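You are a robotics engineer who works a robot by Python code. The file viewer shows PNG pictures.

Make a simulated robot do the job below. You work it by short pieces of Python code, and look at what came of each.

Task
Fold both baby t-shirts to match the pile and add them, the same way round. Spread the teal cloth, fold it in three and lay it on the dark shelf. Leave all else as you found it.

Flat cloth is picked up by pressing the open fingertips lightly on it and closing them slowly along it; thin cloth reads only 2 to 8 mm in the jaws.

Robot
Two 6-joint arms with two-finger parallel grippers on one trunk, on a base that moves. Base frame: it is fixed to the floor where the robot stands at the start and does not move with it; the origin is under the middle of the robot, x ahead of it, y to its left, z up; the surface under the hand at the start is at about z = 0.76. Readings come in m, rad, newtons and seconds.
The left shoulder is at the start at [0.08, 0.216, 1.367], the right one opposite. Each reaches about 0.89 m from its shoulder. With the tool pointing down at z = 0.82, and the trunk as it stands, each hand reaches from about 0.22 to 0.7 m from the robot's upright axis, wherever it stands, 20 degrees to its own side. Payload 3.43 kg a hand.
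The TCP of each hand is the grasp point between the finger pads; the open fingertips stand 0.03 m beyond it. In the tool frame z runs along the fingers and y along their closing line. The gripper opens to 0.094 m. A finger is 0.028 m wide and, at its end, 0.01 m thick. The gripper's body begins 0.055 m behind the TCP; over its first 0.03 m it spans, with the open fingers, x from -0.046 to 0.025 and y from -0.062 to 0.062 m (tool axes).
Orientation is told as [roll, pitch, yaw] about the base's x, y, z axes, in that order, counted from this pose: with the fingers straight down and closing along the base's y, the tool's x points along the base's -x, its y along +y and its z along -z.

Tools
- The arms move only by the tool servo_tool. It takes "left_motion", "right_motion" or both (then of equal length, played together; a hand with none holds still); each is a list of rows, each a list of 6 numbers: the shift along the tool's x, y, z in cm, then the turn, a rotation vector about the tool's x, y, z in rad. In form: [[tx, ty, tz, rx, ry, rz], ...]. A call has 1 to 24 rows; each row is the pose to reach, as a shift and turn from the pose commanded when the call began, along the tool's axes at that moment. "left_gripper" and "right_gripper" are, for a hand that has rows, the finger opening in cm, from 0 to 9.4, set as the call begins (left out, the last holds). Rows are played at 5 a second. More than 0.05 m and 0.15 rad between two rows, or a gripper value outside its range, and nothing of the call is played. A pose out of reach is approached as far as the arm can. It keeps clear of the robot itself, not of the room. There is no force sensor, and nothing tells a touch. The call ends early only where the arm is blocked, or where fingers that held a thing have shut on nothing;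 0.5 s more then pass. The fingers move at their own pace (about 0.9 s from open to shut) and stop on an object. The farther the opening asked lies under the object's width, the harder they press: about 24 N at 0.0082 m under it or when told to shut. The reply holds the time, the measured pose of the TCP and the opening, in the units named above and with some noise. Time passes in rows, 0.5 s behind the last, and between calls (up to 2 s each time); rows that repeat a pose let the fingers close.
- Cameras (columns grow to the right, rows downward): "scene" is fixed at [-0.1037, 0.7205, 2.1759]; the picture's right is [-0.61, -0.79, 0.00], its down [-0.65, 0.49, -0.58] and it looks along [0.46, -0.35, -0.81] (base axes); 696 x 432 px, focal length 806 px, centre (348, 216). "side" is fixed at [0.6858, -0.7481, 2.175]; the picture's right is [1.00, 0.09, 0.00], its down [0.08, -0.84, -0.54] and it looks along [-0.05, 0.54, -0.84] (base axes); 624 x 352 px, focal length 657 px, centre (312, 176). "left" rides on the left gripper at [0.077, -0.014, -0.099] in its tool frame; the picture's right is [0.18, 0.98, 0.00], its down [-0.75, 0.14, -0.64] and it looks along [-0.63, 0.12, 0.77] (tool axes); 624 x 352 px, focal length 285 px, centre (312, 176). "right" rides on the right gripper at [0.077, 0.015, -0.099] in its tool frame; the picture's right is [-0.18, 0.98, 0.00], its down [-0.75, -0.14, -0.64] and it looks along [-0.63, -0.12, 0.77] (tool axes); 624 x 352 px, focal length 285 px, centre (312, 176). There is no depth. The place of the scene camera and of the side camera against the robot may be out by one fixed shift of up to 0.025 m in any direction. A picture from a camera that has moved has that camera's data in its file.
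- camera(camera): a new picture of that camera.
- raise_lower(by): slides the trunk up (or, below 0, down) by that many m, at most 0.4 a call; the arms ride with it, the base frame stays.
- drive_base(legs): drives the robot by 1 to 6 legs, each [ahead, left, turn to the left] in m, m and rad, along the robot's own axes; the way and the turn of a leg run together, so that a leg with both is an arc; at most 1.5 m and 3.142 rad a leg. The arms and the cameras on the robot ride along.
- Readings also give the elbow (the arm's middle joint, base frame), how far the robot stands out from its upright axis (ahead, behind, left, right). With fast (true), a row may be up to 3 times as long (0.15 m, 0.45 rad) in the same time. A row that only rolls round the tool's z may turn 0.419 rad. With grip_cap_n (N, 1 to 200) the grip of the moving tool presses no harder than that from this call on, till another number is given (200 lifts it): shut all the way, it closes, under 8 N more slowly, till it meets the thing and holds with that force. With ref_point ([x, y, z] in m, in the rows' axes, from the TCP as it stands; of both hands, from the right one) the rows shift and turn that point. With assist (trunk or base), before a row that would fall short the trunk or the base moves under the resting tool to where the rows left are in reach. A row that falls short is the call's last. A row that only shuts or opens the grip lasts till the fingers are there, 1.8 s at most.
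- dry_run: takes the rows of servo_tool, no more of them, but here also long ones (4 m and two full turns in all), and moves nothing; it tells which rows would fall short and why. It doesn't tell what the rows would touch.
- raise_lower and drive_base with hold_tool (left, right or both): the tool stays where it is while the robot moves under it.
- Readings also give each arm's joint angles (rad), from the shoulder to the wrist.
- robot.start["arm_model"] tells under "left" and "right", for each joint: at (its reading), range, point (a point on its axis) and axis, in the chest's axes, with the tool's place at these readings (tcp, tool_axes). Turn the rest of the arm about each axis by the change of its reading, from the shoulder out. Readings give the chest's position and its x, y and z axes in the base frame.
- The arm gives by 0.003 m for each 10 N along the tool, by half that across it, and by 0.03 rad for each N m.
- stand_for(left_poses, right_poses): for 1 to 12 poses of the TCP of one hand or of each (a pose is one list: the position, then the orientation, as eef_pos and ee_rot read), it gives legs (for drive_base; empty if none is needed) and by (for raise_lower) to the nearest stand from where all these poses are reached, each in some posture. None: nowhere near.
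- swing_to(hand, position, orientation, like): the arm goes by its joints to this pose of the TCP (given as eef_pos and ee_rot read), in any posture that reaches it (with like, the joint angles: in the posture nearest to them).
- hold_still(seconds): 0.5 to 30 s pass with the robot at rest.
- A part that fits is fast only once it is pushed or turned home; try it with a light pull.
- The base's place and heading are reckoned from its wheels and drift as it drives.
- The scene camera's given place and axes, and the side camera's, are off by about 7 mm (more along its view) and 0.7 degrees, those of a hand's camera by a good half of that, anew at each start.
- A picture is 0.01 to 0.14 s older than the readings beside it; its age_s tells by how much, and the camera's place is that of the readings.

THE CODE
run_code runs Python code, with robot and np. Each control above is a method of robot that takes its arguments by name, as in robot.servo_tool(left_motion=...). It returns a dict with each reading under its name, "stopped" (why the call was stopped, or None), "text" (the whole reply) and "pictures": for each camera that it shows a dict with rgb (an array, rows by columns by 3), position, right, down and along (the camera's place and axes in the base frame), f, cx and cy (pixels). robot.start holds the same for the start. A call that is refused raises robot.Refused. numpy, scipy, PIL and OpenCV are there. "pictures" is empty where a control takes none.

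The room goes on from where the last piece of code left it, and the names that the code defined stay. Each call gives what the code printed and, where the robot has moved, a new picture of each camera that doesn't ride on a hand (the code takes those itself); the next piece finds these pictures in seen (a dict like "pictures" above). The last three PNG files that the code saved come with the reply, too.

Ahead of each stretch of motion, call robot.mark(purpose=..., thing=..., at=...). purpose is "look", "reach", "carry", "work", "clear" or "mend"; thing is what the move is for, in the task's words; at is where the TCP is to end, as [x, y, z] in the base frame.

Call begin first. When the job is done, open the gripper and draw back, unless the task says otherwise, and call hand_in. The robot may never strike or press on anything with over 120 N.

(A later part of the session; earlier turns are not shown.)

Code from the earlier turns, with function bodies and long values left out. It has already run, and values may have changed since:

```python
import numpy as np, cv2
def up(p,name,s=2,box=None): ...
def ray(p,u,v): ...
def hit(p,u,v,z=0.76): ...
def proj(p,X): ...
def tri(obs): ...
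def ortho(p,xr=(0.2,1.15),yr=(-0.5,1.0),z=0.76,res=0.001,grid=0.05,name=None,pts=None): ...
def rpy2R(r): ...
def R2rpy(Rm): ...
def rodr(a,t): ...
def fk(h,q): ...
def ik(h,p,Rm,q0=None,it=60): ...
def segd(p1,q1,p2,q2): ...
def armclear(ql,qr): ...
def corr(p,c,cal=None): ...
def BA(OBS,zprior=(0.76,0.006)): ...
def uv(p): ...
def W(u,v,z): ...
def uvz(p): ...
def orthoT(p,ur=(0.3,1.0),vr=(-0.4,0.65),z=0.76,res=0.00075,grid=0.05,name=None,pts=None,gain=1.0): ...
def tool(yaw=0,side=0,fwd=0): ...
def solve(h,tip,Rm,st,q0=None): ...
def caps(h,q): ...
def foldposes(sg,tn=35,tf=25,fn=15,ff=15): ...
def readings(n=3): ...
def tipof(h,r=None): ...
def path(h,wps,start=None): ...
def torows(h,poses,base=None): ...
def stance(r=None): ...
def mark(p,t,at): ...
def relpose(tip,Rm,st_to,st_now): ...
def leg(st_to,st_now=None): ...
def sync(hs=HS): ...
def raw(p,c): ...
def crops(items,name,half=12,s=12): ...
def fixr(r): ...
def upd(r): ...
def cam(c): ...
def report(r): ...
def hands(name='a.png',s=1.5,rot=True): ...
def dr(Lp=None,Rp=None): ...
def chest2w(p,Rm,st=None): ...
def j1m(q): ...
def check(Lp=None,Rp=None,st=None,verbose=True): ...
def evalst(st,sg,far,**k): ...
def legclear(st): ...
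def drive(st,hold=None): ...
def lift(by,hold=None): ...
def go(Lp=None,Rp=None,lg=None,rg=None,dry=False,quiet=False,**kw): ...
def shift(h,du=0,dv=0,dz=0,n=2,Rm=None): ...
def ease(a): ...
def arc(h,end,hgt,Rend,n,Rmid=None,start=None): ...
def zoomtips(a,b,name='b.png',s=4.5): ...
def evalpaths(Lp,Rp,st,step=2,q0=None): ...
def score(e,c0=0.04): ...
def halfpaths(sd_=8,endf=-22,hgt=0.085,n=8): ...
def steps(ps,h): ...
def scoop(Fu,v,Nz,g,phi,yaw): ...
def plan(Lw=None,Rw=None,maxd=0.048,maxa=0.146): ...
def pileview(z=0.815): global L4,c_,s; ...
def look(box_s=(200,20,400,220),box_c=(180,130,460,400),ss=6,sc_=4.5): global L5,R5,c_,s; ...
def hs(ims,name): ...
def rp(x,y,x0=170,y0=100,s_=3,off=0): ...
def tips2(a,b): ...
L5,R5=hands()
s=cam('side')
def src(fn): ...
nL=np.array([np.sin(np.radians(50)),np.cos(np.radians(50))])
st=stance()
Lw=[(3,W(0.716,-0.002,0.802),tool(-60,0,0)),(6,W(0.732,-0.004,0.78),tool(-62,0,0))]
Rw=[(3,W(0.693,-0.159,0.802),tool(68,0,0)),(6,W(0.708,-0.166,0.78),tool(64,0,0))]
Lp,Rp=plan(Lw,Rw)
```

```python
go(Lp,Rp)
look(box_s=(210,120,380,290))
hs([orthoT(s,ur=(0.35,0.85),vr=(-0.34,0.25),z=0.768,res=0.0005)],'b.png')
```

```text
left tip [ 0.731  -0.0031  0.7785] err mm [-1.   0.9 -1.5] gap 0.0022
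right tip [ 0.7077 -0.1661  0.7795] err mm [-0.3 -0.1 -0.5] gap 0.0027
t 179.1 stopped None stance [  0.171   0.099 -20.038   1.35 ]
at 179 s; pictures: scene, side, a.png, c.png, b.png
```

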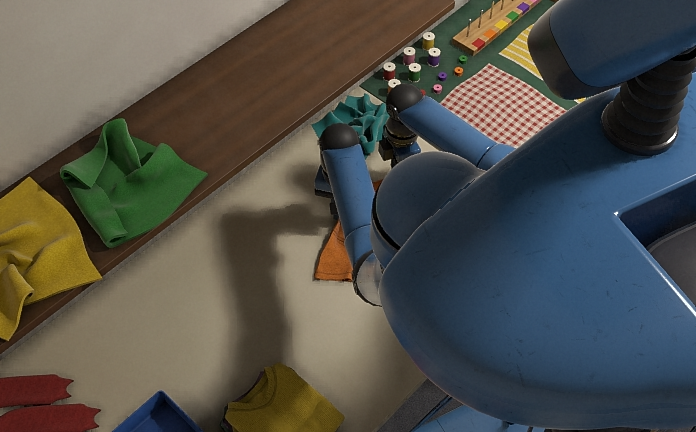

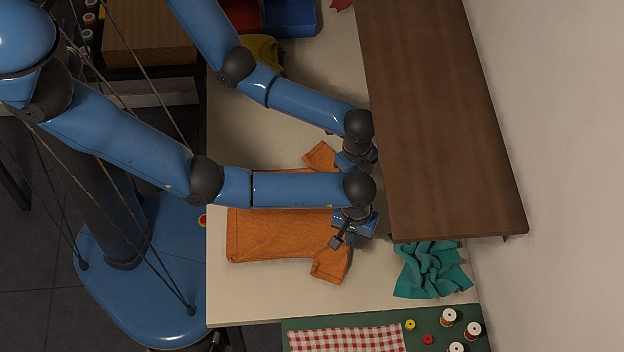

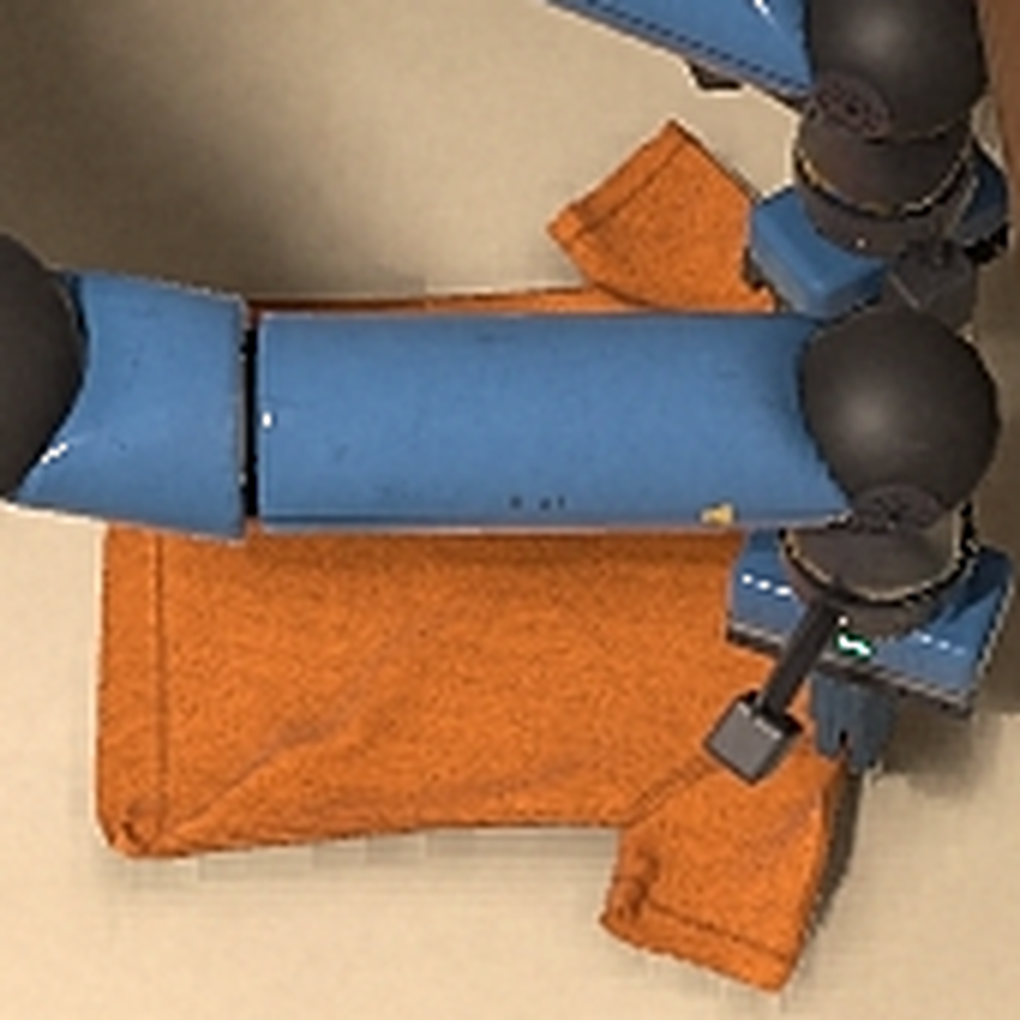

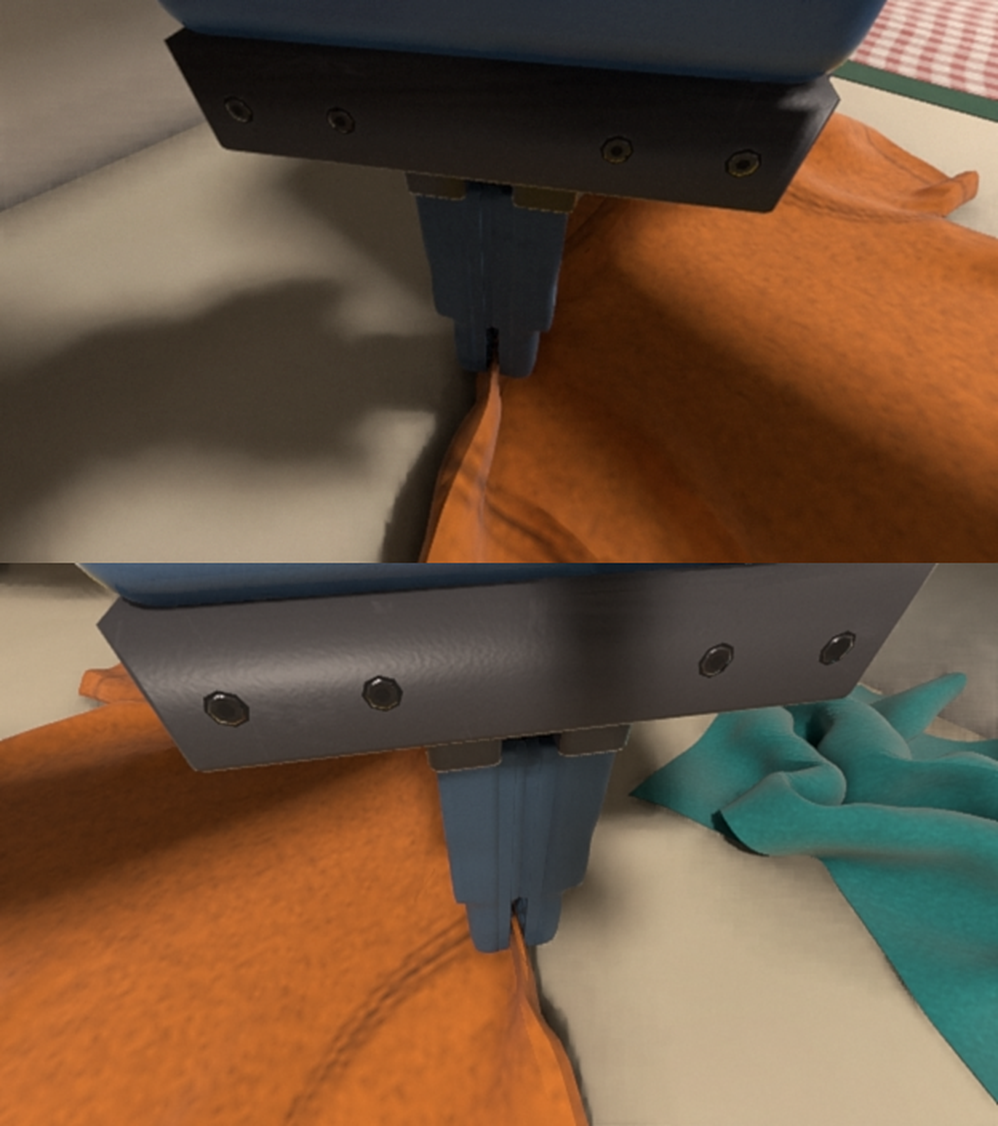

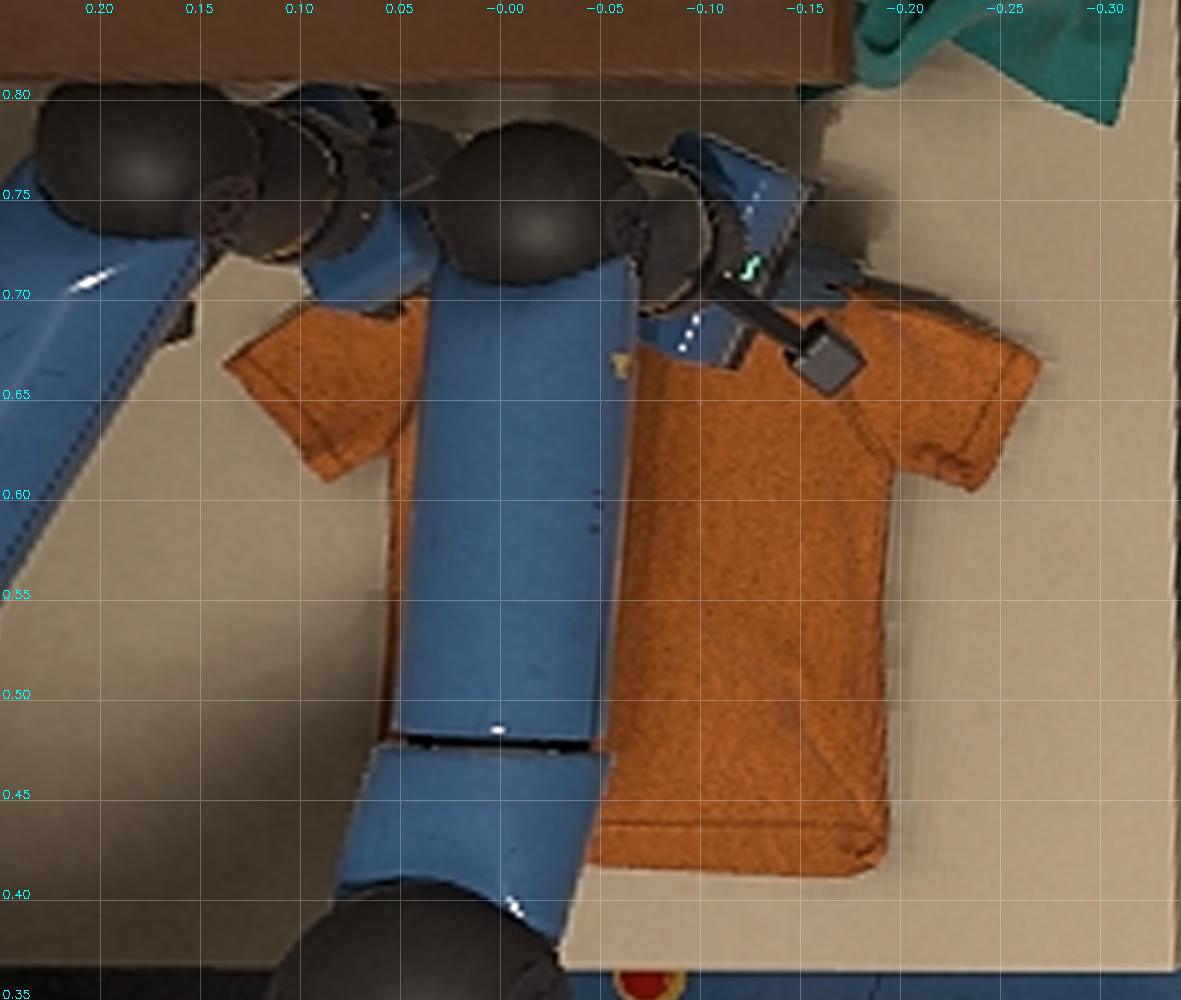

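```python
st=stance()
Lw=[(2,W(0.733,-0.003,0.773),tool(-62,0,0)),(4,W(0.752,0.007,0.772),tool(-62,0,2)),(6,W(0.755,0.014,0.80),tool(-58,0,8)),(10,W(0.70,0.085,0.82),tool(-25,0,8)),(16,W(0.652,0.111,0.80),tool(0,0,0))]
Rw=[(2,W(0.709,-0.166,0.773),tool(64,0,0)),(4,W(0.728,-0.175,0.772),tool(64,0,2)),(6,W(0.728,-0.177,0.80),tool(62,0,8)),(10,W(0.59,-0.11,0.83),tool(35,0,8)),(16,W(0.445,0.044,0.80),tool(0,0,0))]
Lp,Rp=plan(Lw,Rw);print(len(Lp),evalpaths(Lp,Rp,st,1))
o=check(Lp,Rp,st)
# the fold that follows
sl=(W(0.652,0.095,0.762),tool(0,0,0));sr=(W(0.445,0.029,0.762),tool(0,0,0))
La=arc('left',W(0.652,-0.073,0.779),0.06,tool(0,-30,15),12,start=sl)
Ra=arc('right',W(0.445,-0.012,0.777),0.02,tool(0,-45,0),12,start=sr)
for st_ in [st,(0.17,0.1,-20,1.367),(0.17,0.1,-24,1.35)]: print(evalpaths(La,Ra,st_,1))
```

```text
19 (0.039, 0.125, 0.878, 1.847, 0.04)
ik bad [] | arm clear 0 (np.float64(0.039), 'body', 'body') | shelf 0.04 | end q [-0.11  0.05  0.    1.78  0.   -1.83  0.46] [-0.92 -0.08  0.    1.92  0.   -1.84  0.57]
   chest margin L 0.63 R 0.12 max|j6| 1.83 1.85 min elbow 1.17 0.88
(0.033, 0.147, 0.824, 1.923, 0.089)
(0.033, 0.14, 0.703, 1.872, 0.089)
(0.033, 0.143, 0.927, 1.938, 0.089)
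at 179 s; pictures: none, as the robot has not moved
```

```python
mark('clear','orange t-shirt: let go of the shoulders',W(0.74,-0.08,0.83))
go(Lp[:2],Rp[:2],quiet=True)
go(Lp[2:7],Rp[2:7],lg=3.0,rg=3.0,quiet=True)
mark('reach','orange t-shirt: left sleeve and left hem corner',W(0.652,0.111,0.79))
go(Lp[7:],Rp[7:],lg=3.8,rg=4.0)
look(box_s=(210,120,380,290))
im=orthoT(L5,ur=(0.56,0.8),vr=(-0.08,0.2),z=0.764,res=0.0004,grid=0.02,gain=1.3)
im2=orthoT(R5,ur=(0.36,0.6),vr=(-0.14,0.14),z=0.764,res=0.0004,grid=0.02)
hs([im,im2],'b.png')
hs([orthoT(s,ur=(0.35,0.85),vr=(-0.34,0.25),z=0.765,res=0.0005)],'a.png')
```

```text
left tip [0.6513 0.112  0.7991] err mm [-0.7  1.  -0.9] gap 0.0382
right tip [0.4443 0.044  0.7994] err mm [-0.7 -0.  -0.6] gap 0.0398
t 184.3 stopped None stance [  0.171   0.099 -20.038   1.35 ]
at 184 s; pictures: scene, side, c.png, b.png, a.png
```

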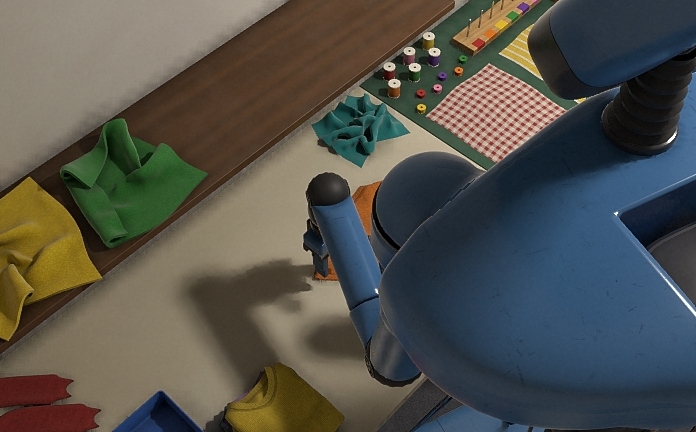

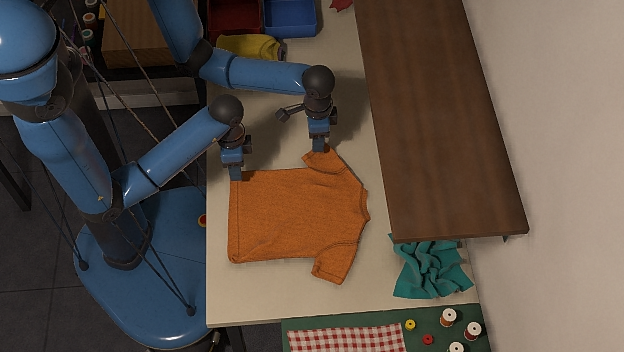

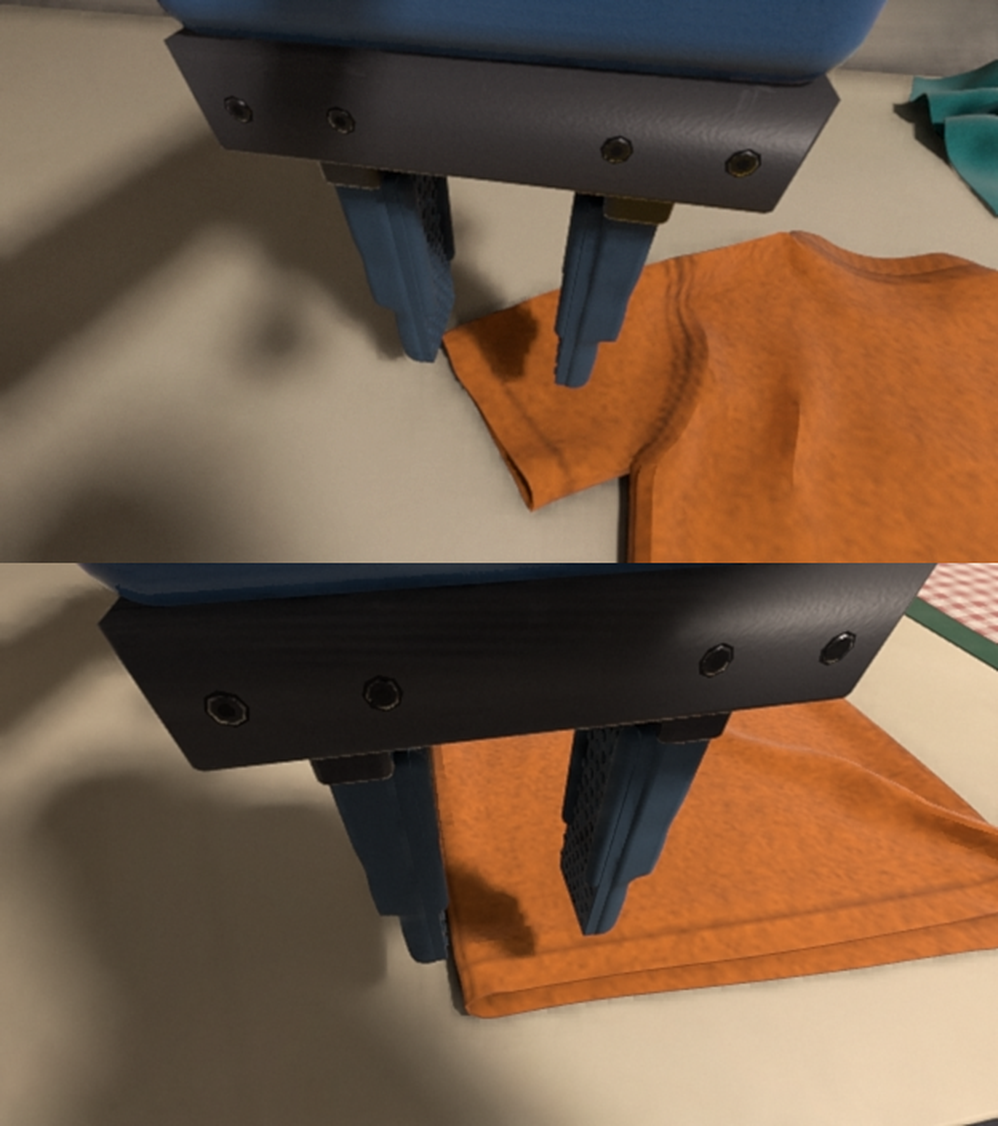

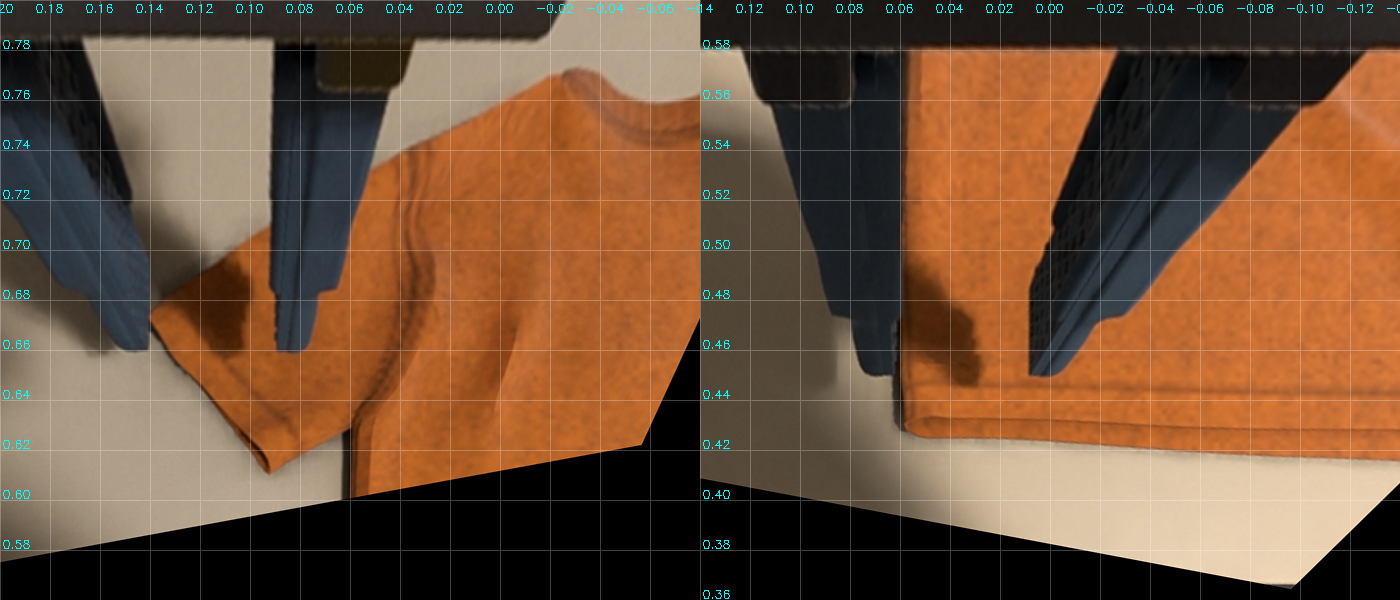

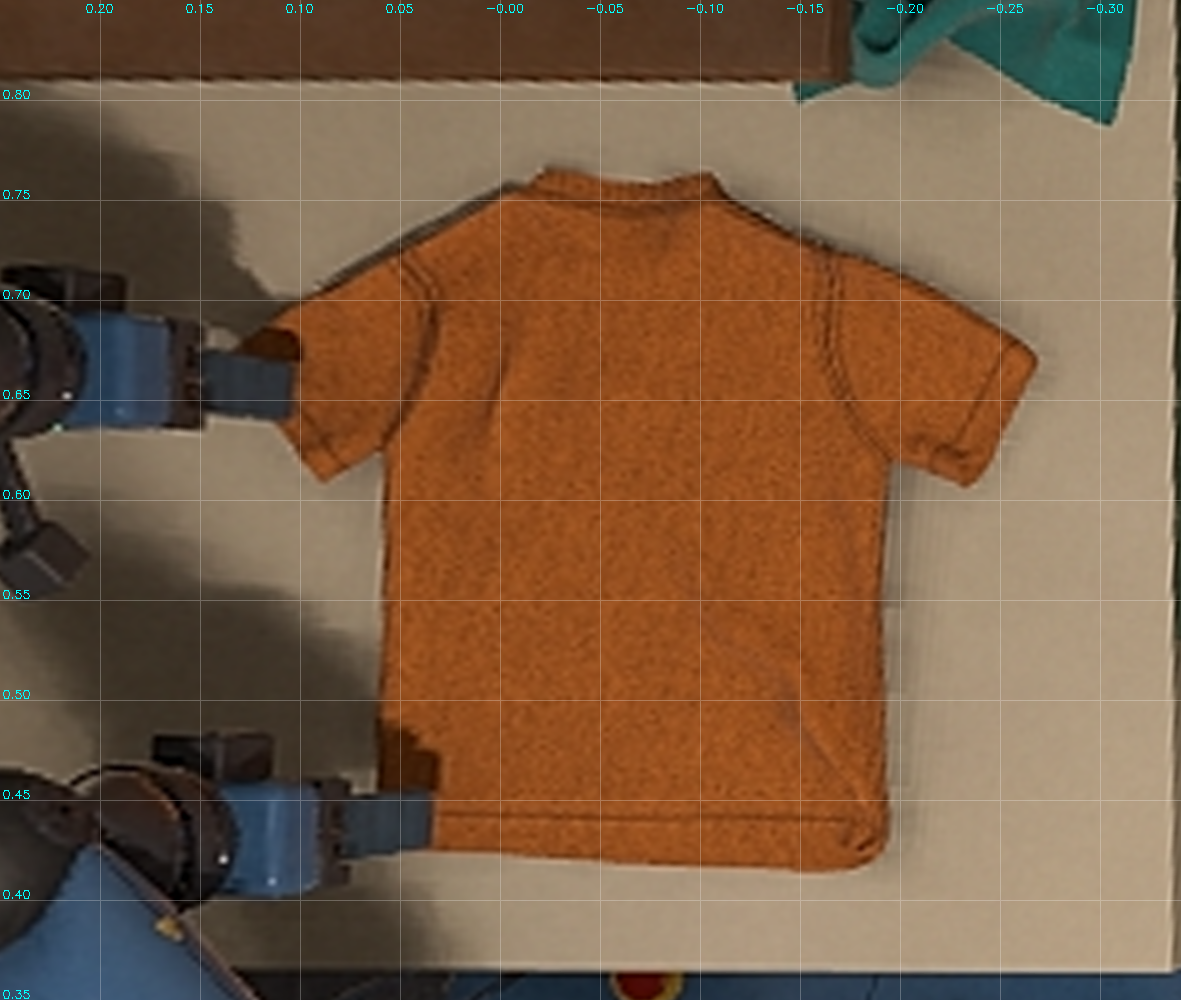

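```python
Lp,Rp=plan([(3,W(0.658,0.118,0.760),tool(0,0,0))],[(3,W(0.450,0.046,0.760),tool(0,0,0))])
go(Lp,Rp,quiet=True)
go(shift('left',0,-0.009,0,1),shift('right',0,-0.009,0,1),lg=2.0,rg=2.0,quiet=True)
go(shift('left',0,-0.007,0,1),shift('right',0,-0.007,0,1),lg=0,rg=0)
hands('a.png')
La=arc('left',W(0.658,-0.072,0.779),0.062,tool(0,-30,15),12)
Ra=arc('right',W(0.450,-0.005,0.777),0.02,tool(0,-45,0),12)
print(evalpaths(La,Ra,stance(),1),steps(La,'left'),steps(Ra,'right'))
```

```text
left tip [0.6577 0.1028 0.7625] err mm [-0.3  0.8  2.5] gap 0.003
right tip [0.4503 0.0306 0.7621] err mm [0.3 0.6 2.1] gap 0.0037
t 187.2 stopped None stance [  0.17    0.099 -20.038   1.35 ]
(0.036, 0.156, 0.8, 1.919, 0.084) [0.032 0.065] [0.009 0.088]
at 187 s; pictures: scene, side, a.png
```

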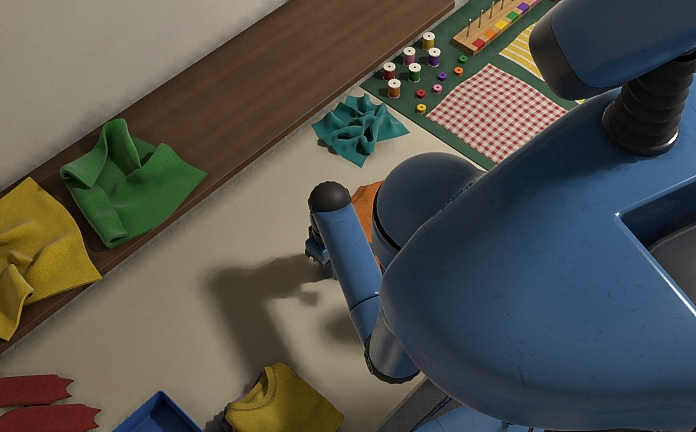

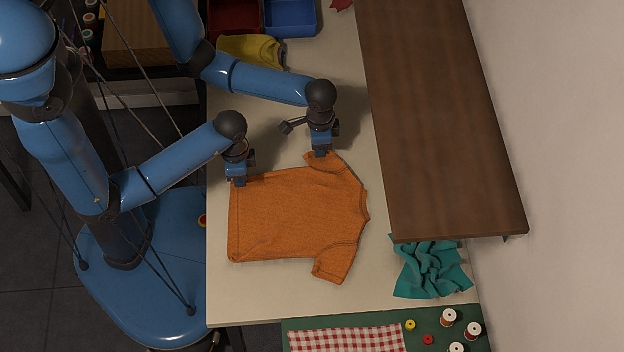

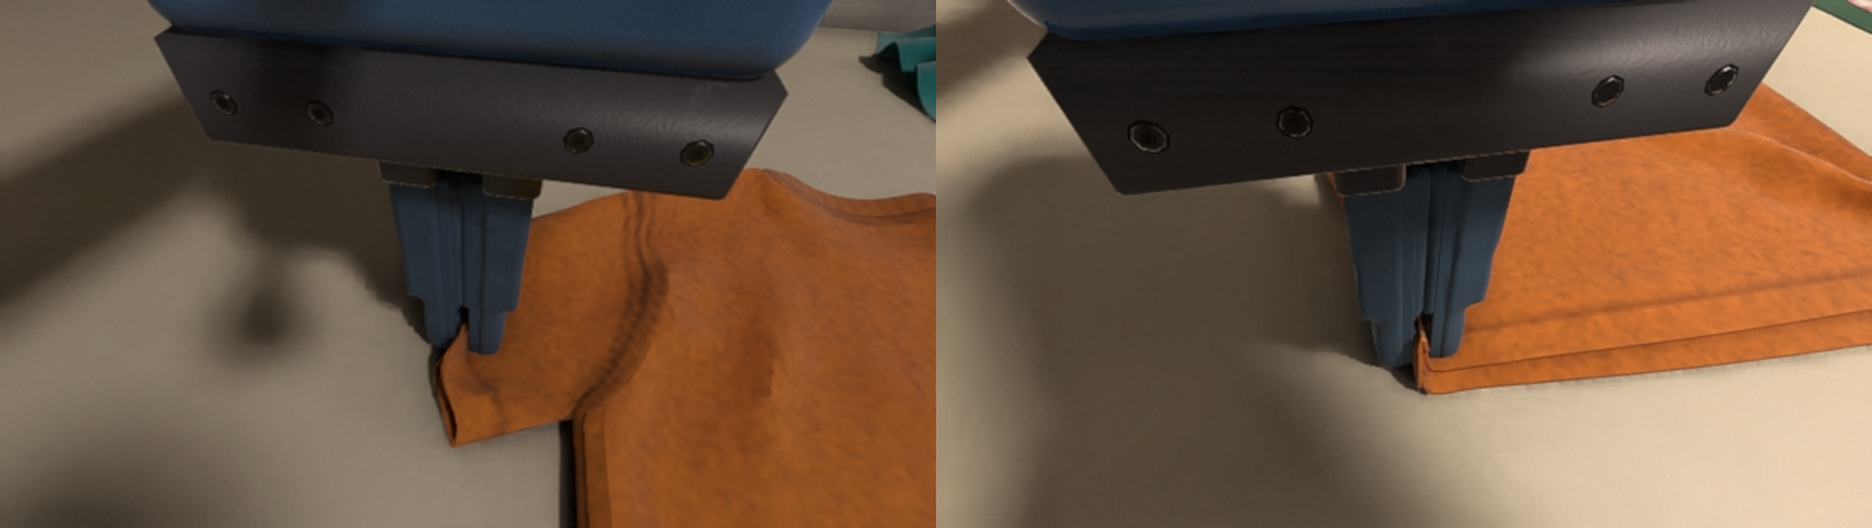

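```python
mark('work','orange t-shirt: fold the left side in',W(0.658,-0.09,0.805))
go(La,Ra)
look(box_s=(210,120,380,290))
im=orthoT(L5,ur=(0.56,0.8),vr=(-0.2,0.08),z=0.766,res=0.0004,grid=0.02,gain=1.3)
im2=orthoT(R5,ur=(0.38,0.62),vr=(-0.14,0.14),z=0.766,res=0.0004,grid=0.02)
hs([im,im2],'b.png')
```

```text
left tip [ 0.657  -0.0703  0.7779] err mm [-1.   1.7 -1.1] gap 0.0027
right tip [ 0.45   -0.0046  0.7763] err mm [-0.   0.4 -0.7] gap 0.0035
t 190.1 stopped None stance [  0.171   0.099 -20.038   1.35 ]
at 190 s; pictures: scene, side, a.png, c.png, b.png
```

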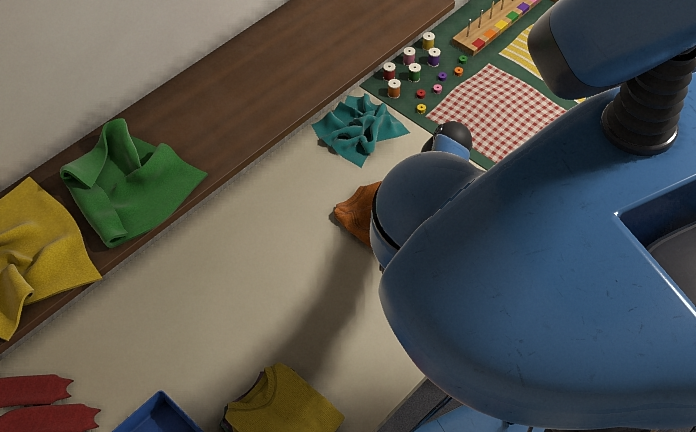

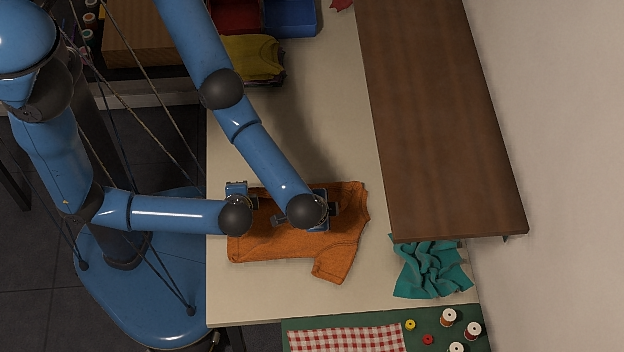

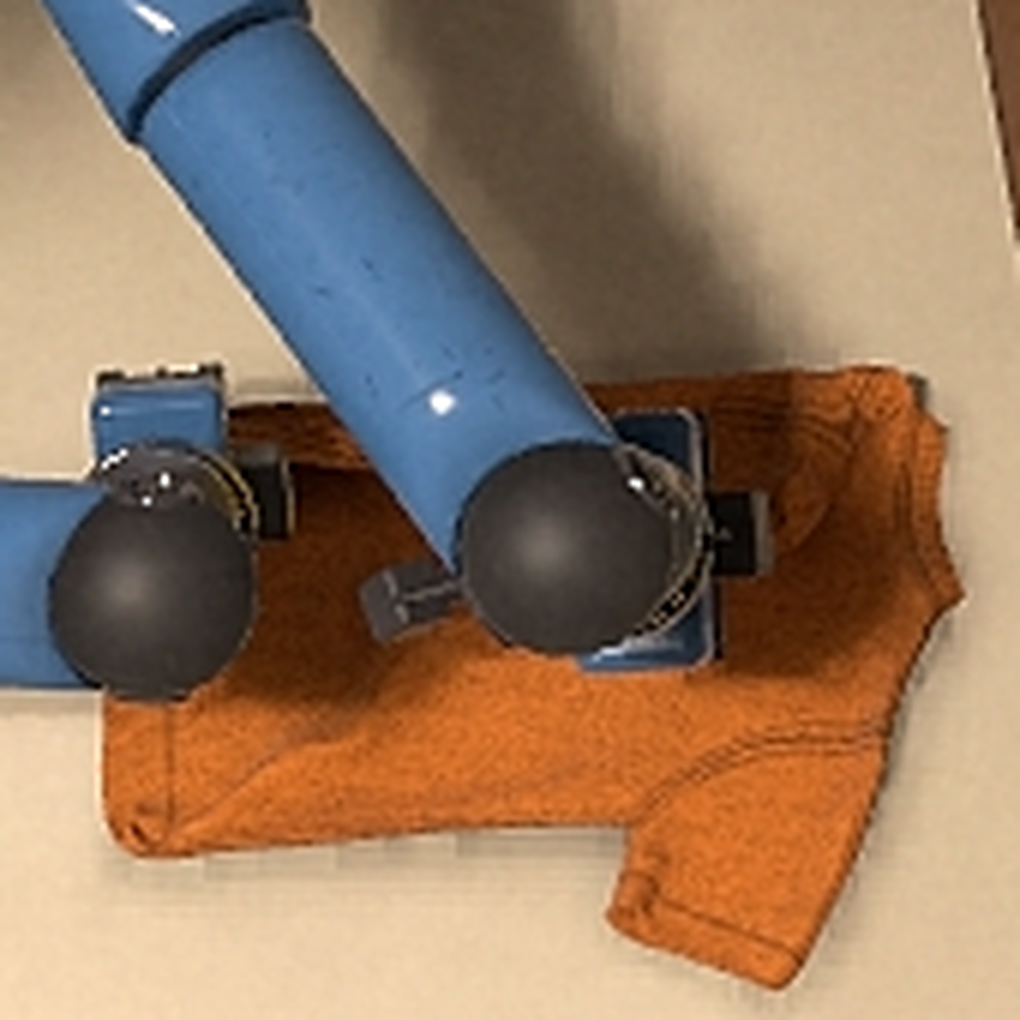

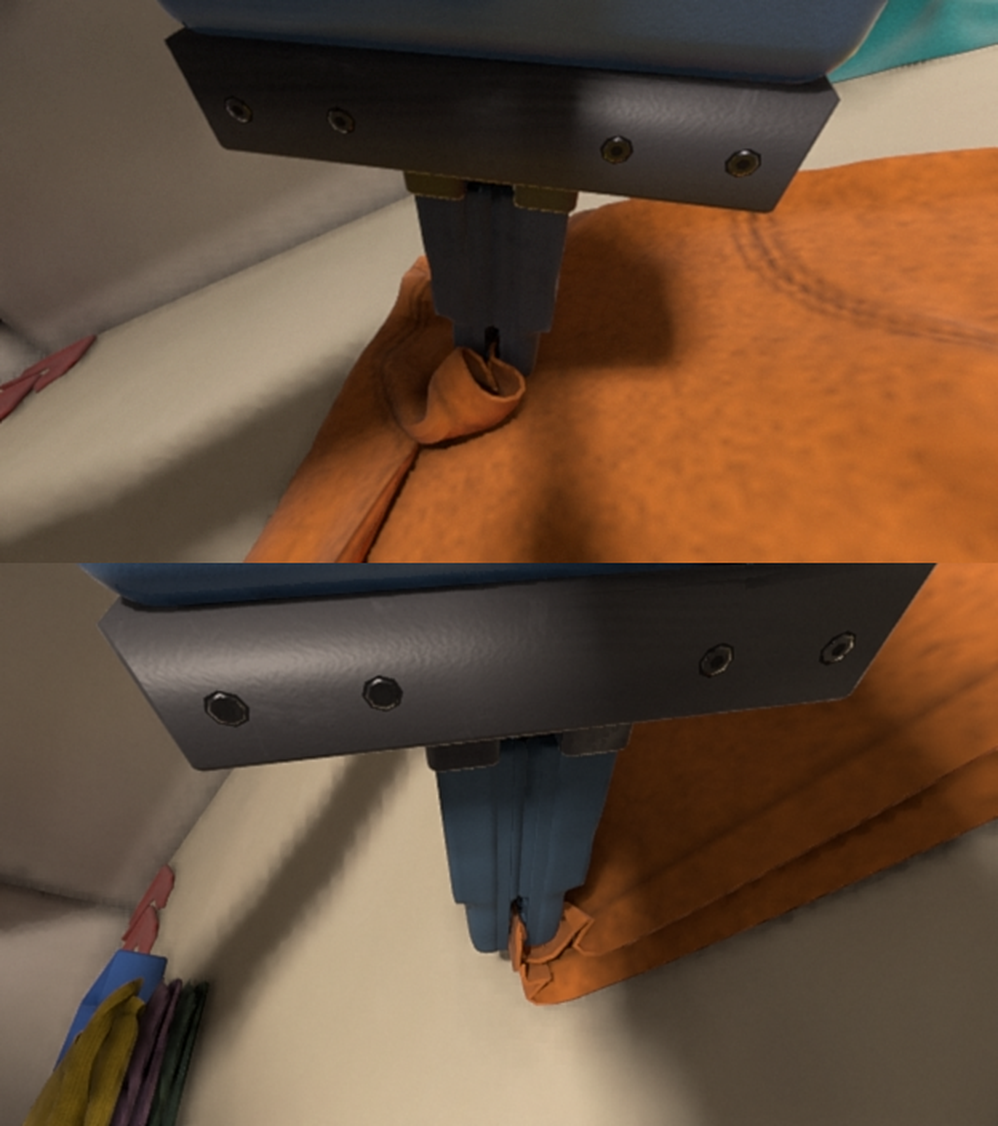

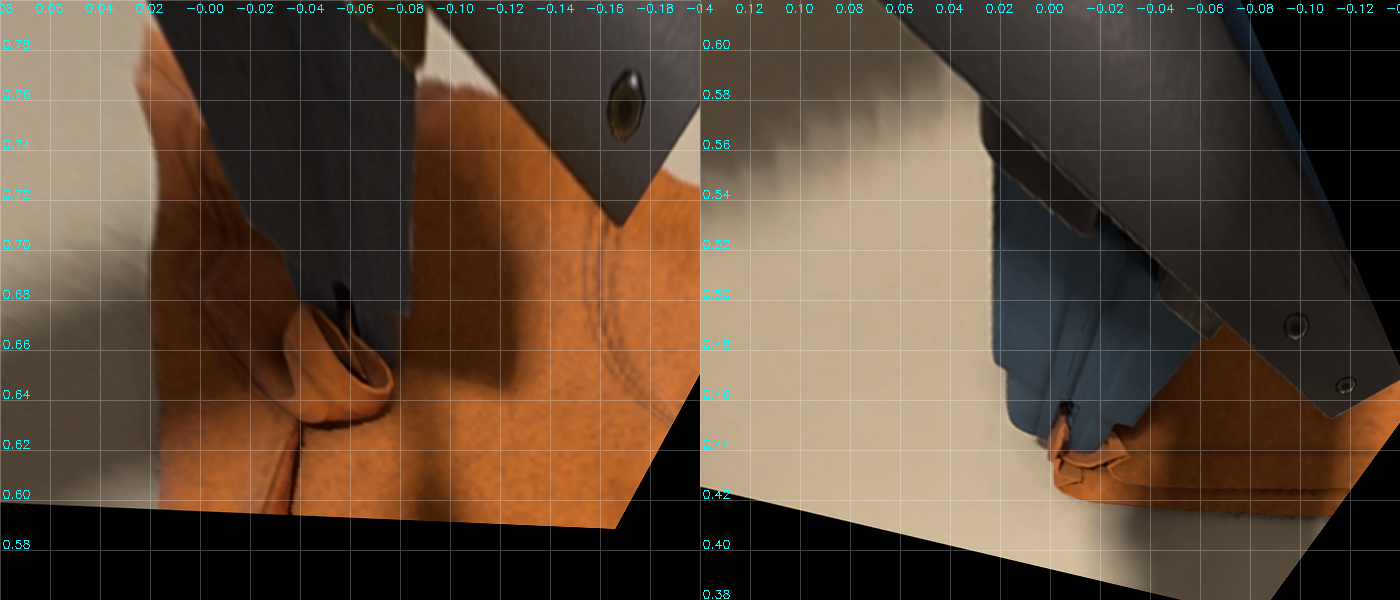

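```python
def zoomc(p,box,name,sc=6,g=1.4):
    up(np.clip(p['rgb'][::-1,::-1]*g,0,255).astype(np.uint8),name,sc,box)
zoomc(R5,(260,170,440,300),'a.png',7,1.5)
zoomc(L5,(150,140,400,352),'b.png',5,1.6)
hs([orthoT(s,ur=(0.35,0.85),vr=(-0.34,0.25),z=0.768,res=0.0005,gain=1.4)],'c.png')
```

```text
at 190 s; pictures: a.png, b.png, c.png
```

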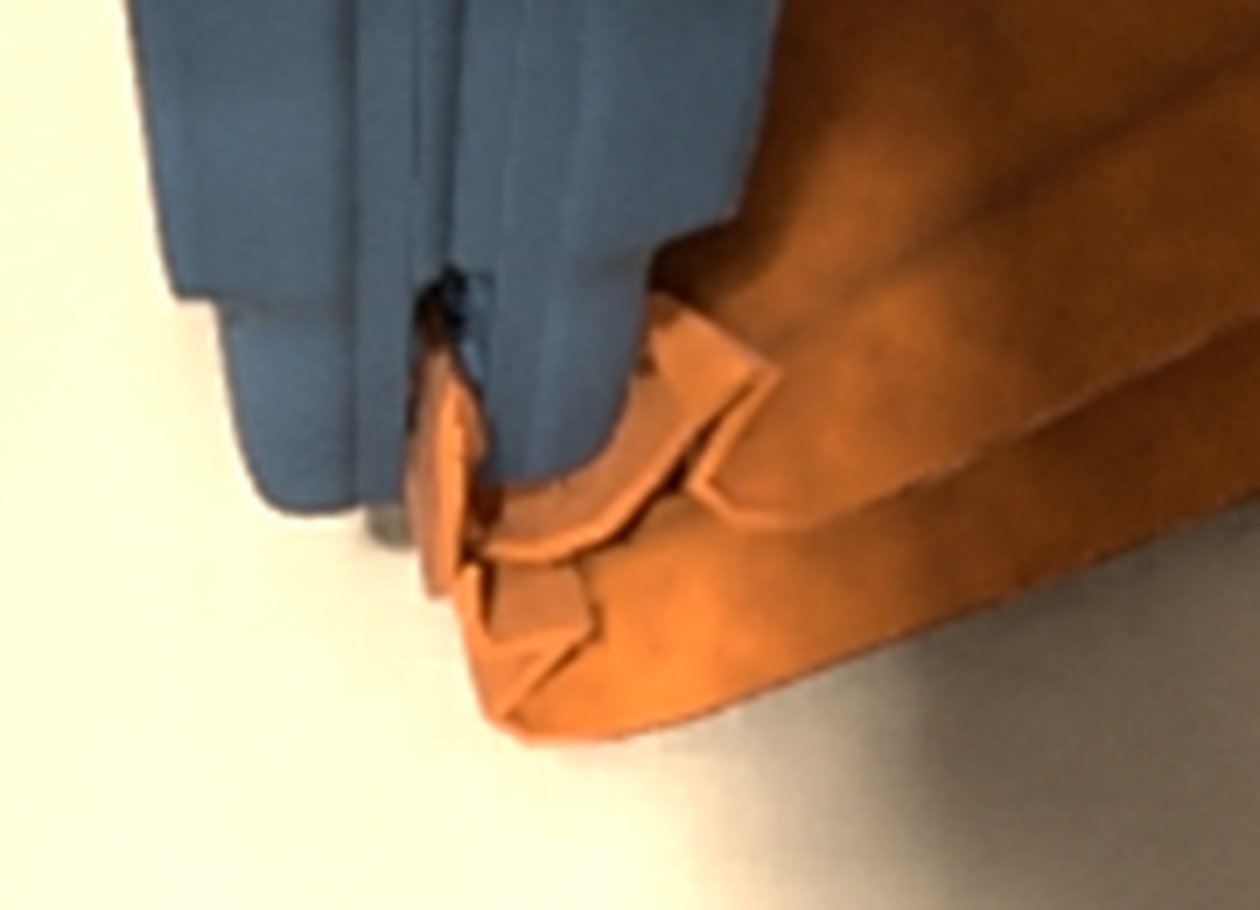

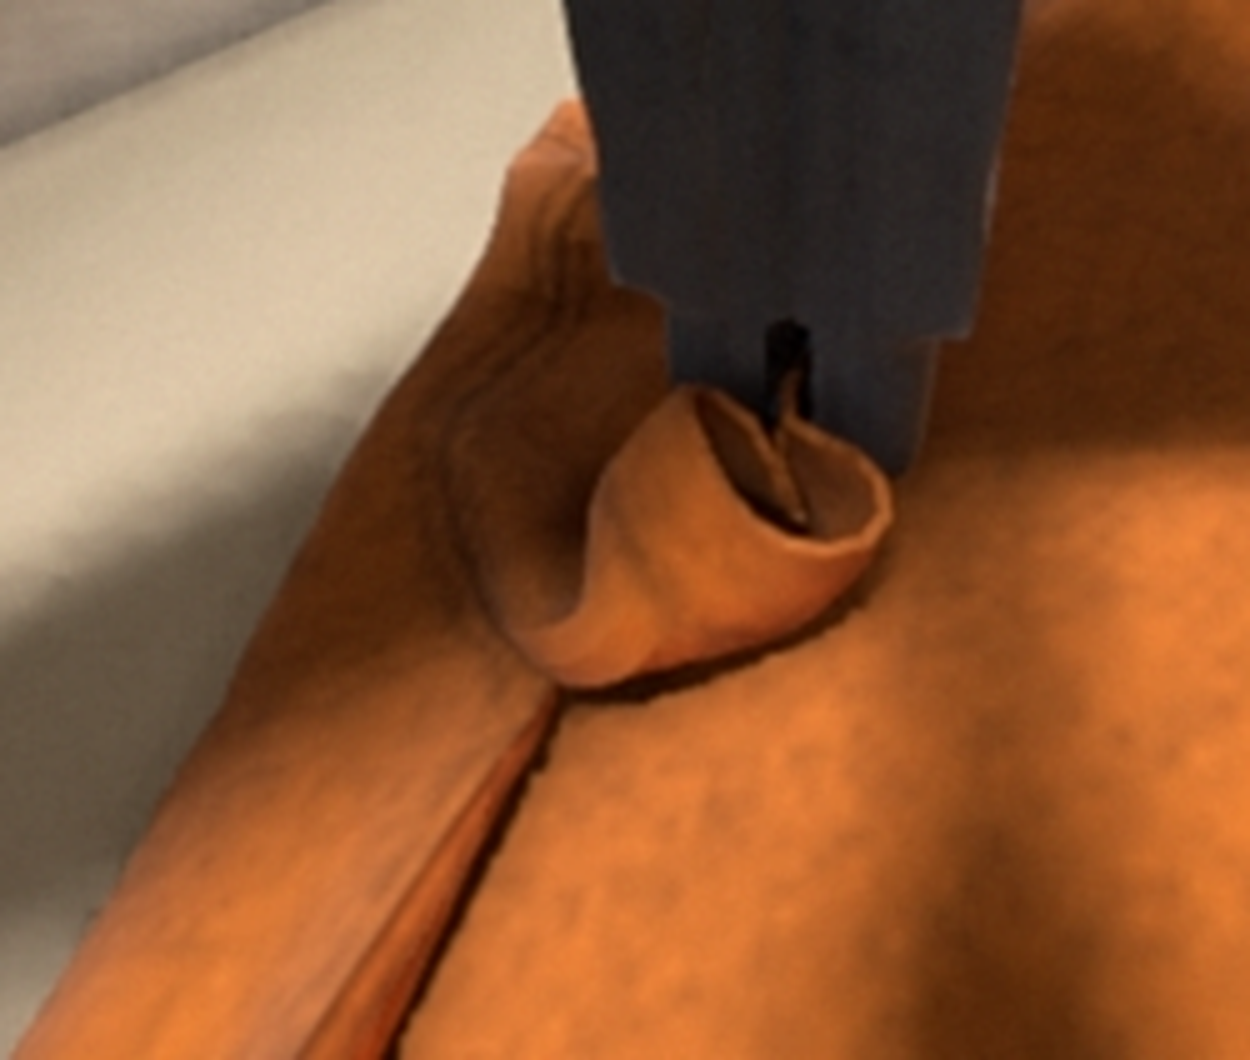

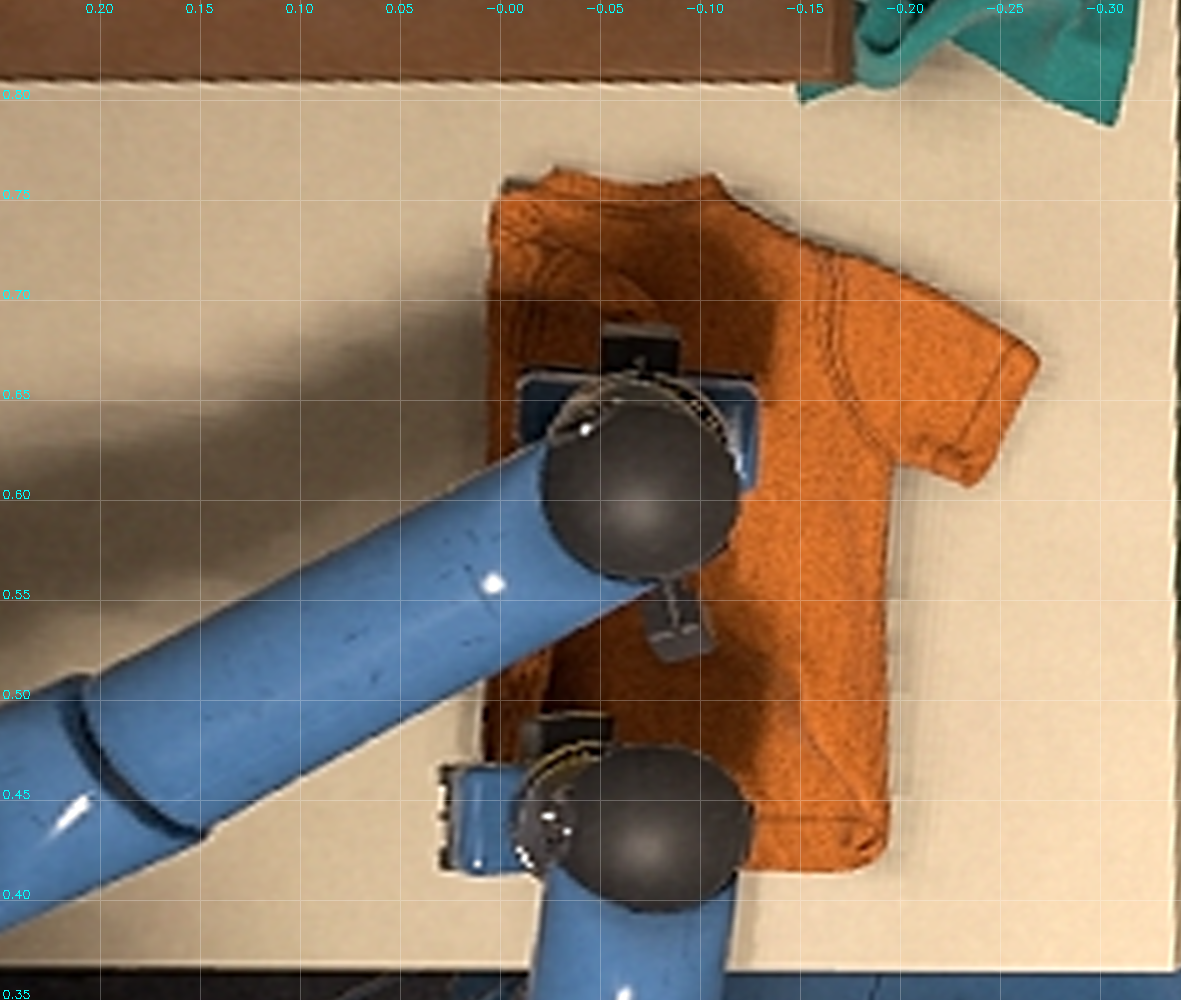

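```python
Lp,Rp=plan(None,[(2,W(0.450,0.012,0.796),tool(0,-42,0)),(4,W(0.450,0.022,0.808),tool(0,-42,0))])
print(evalpaths([tipof('left')]*len(Rp),Rp,stance(),1))
mark('mend','orange t-shirt: bunched hem corner of the left fold',W(0.45,0.0,0.83))
go(None,Rp)
R5=cam('right');zoomc(R5,(220,150,480,352),'a.png',5,1.5)
```

```text
(0.016, 0.155, 0.808, 1.699, 0.162)
left tip [ 0.657  -0.0706  0.7779] err mm [-1.   1.4 -1.1] gap 0.0027
right tip [0.4494 0.0223 0.8074] err mm [-0.6  0.3 -0.6] gap 0.0035
t 192.0 stopped None stance [  0.171   0.099 -20.038   1.35 ]
at 192 s; pictures: scene, side, a.png
```

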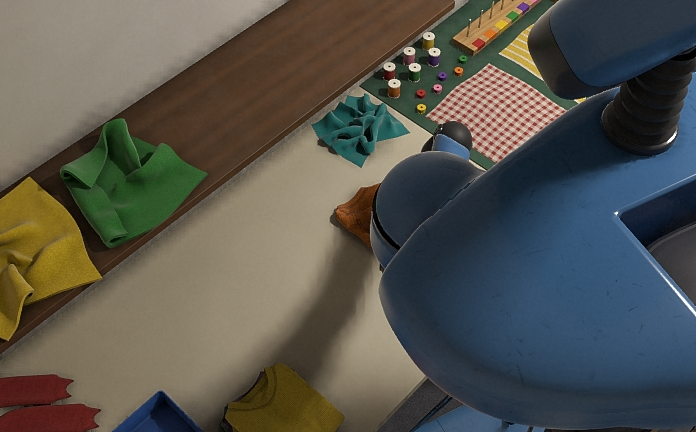

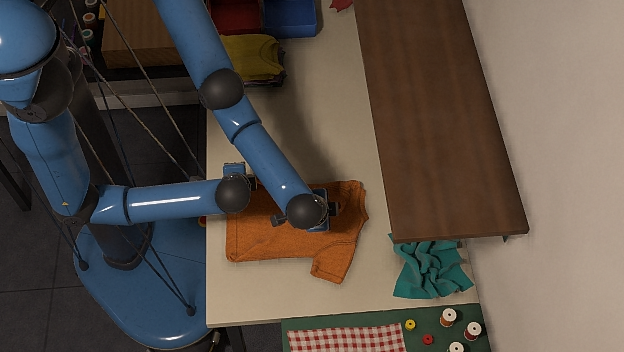

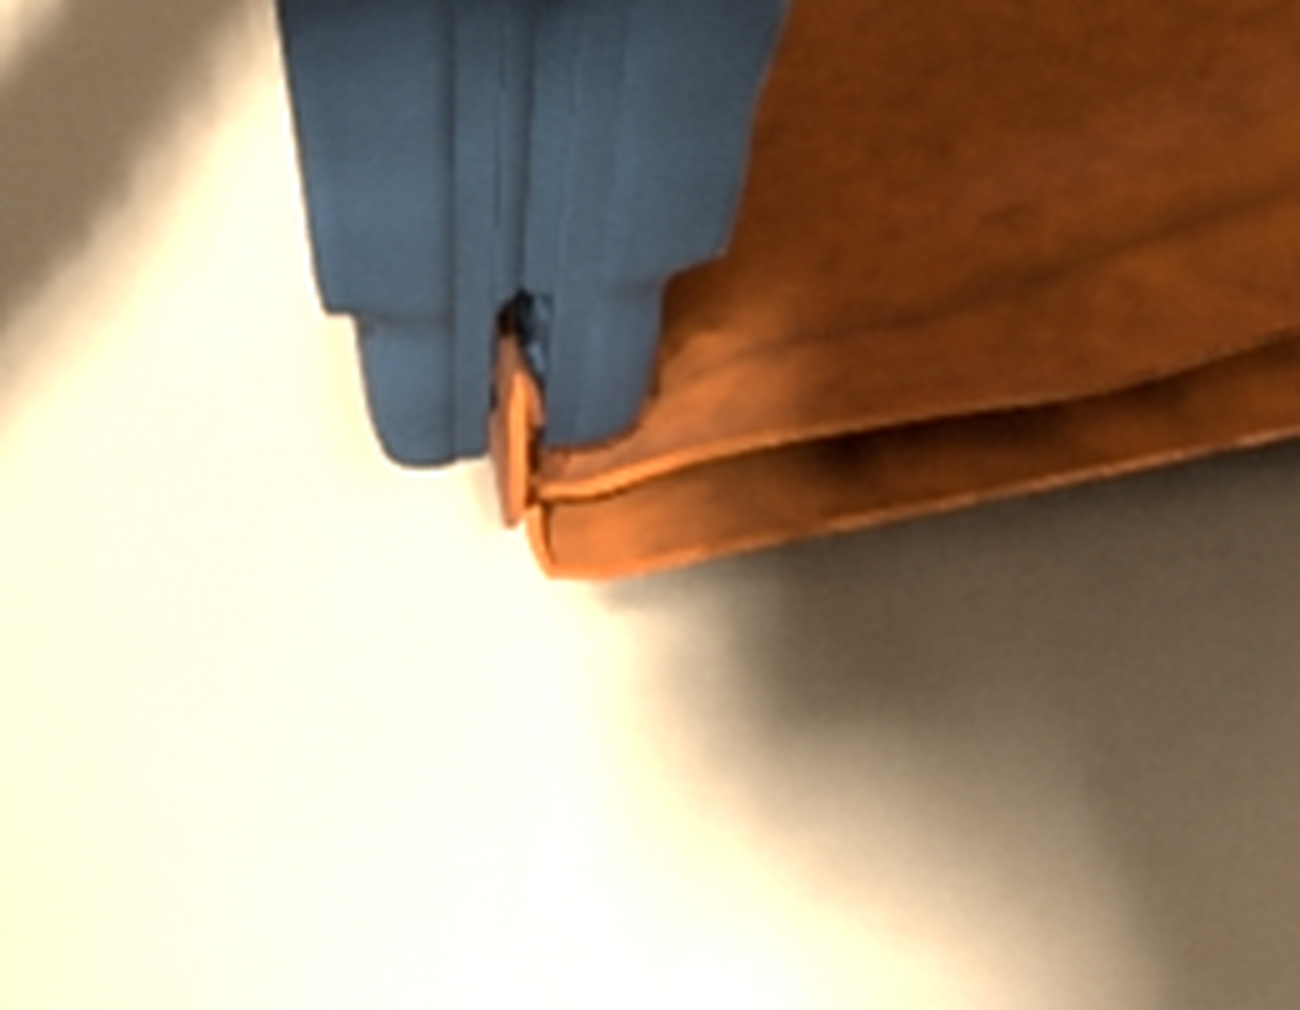

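```python
Lp,Rp=plan(None,[(3,W(0.450,0.002,0.812),tool(0,-58,0)),(5,W(0.450,-0.016,0.804),tool(0,-61,0))])
o=check([tipof('left')]*len(Rp),Rp,stance())
R3=path('right',[(3,W(0.450,-0.026,0.782),tool(0,-54,0))],Rp[-1])
o=check([tipof('left')]*len(R3),R3,stance())
dr(None,Rp+R3)
```

```text
ik bad [] | arm clear 0 (np.float64(0.024), 'fore0', 'body') | shelf 0.162 | end q [-0.68  0.59  0.    0.81 -0.49 -1.7   0.97] [-0.03 -0.16  0.    1.63  1.02 -1.8  -0.24]
   chest margin L 0.16 R 0.76 max|j6| 1.70 1.80 min elbow 0.81 1.63
ik bad [] | arm clear 0 (np.float64(0.029), 'cam', 'body') | shelf 0.162 | end q [-0.68  0.59  0.    0.81 -0.49 -1.7   0.97] [-0.05 -0.16  0.    1.64  0.91 -1.75 -0.25]
   chest margin L 0.16 R 0.99 max|j6| 1.70 1.79 min elbow 0.81 1.63
at 192 s; pictures: scene, side
```

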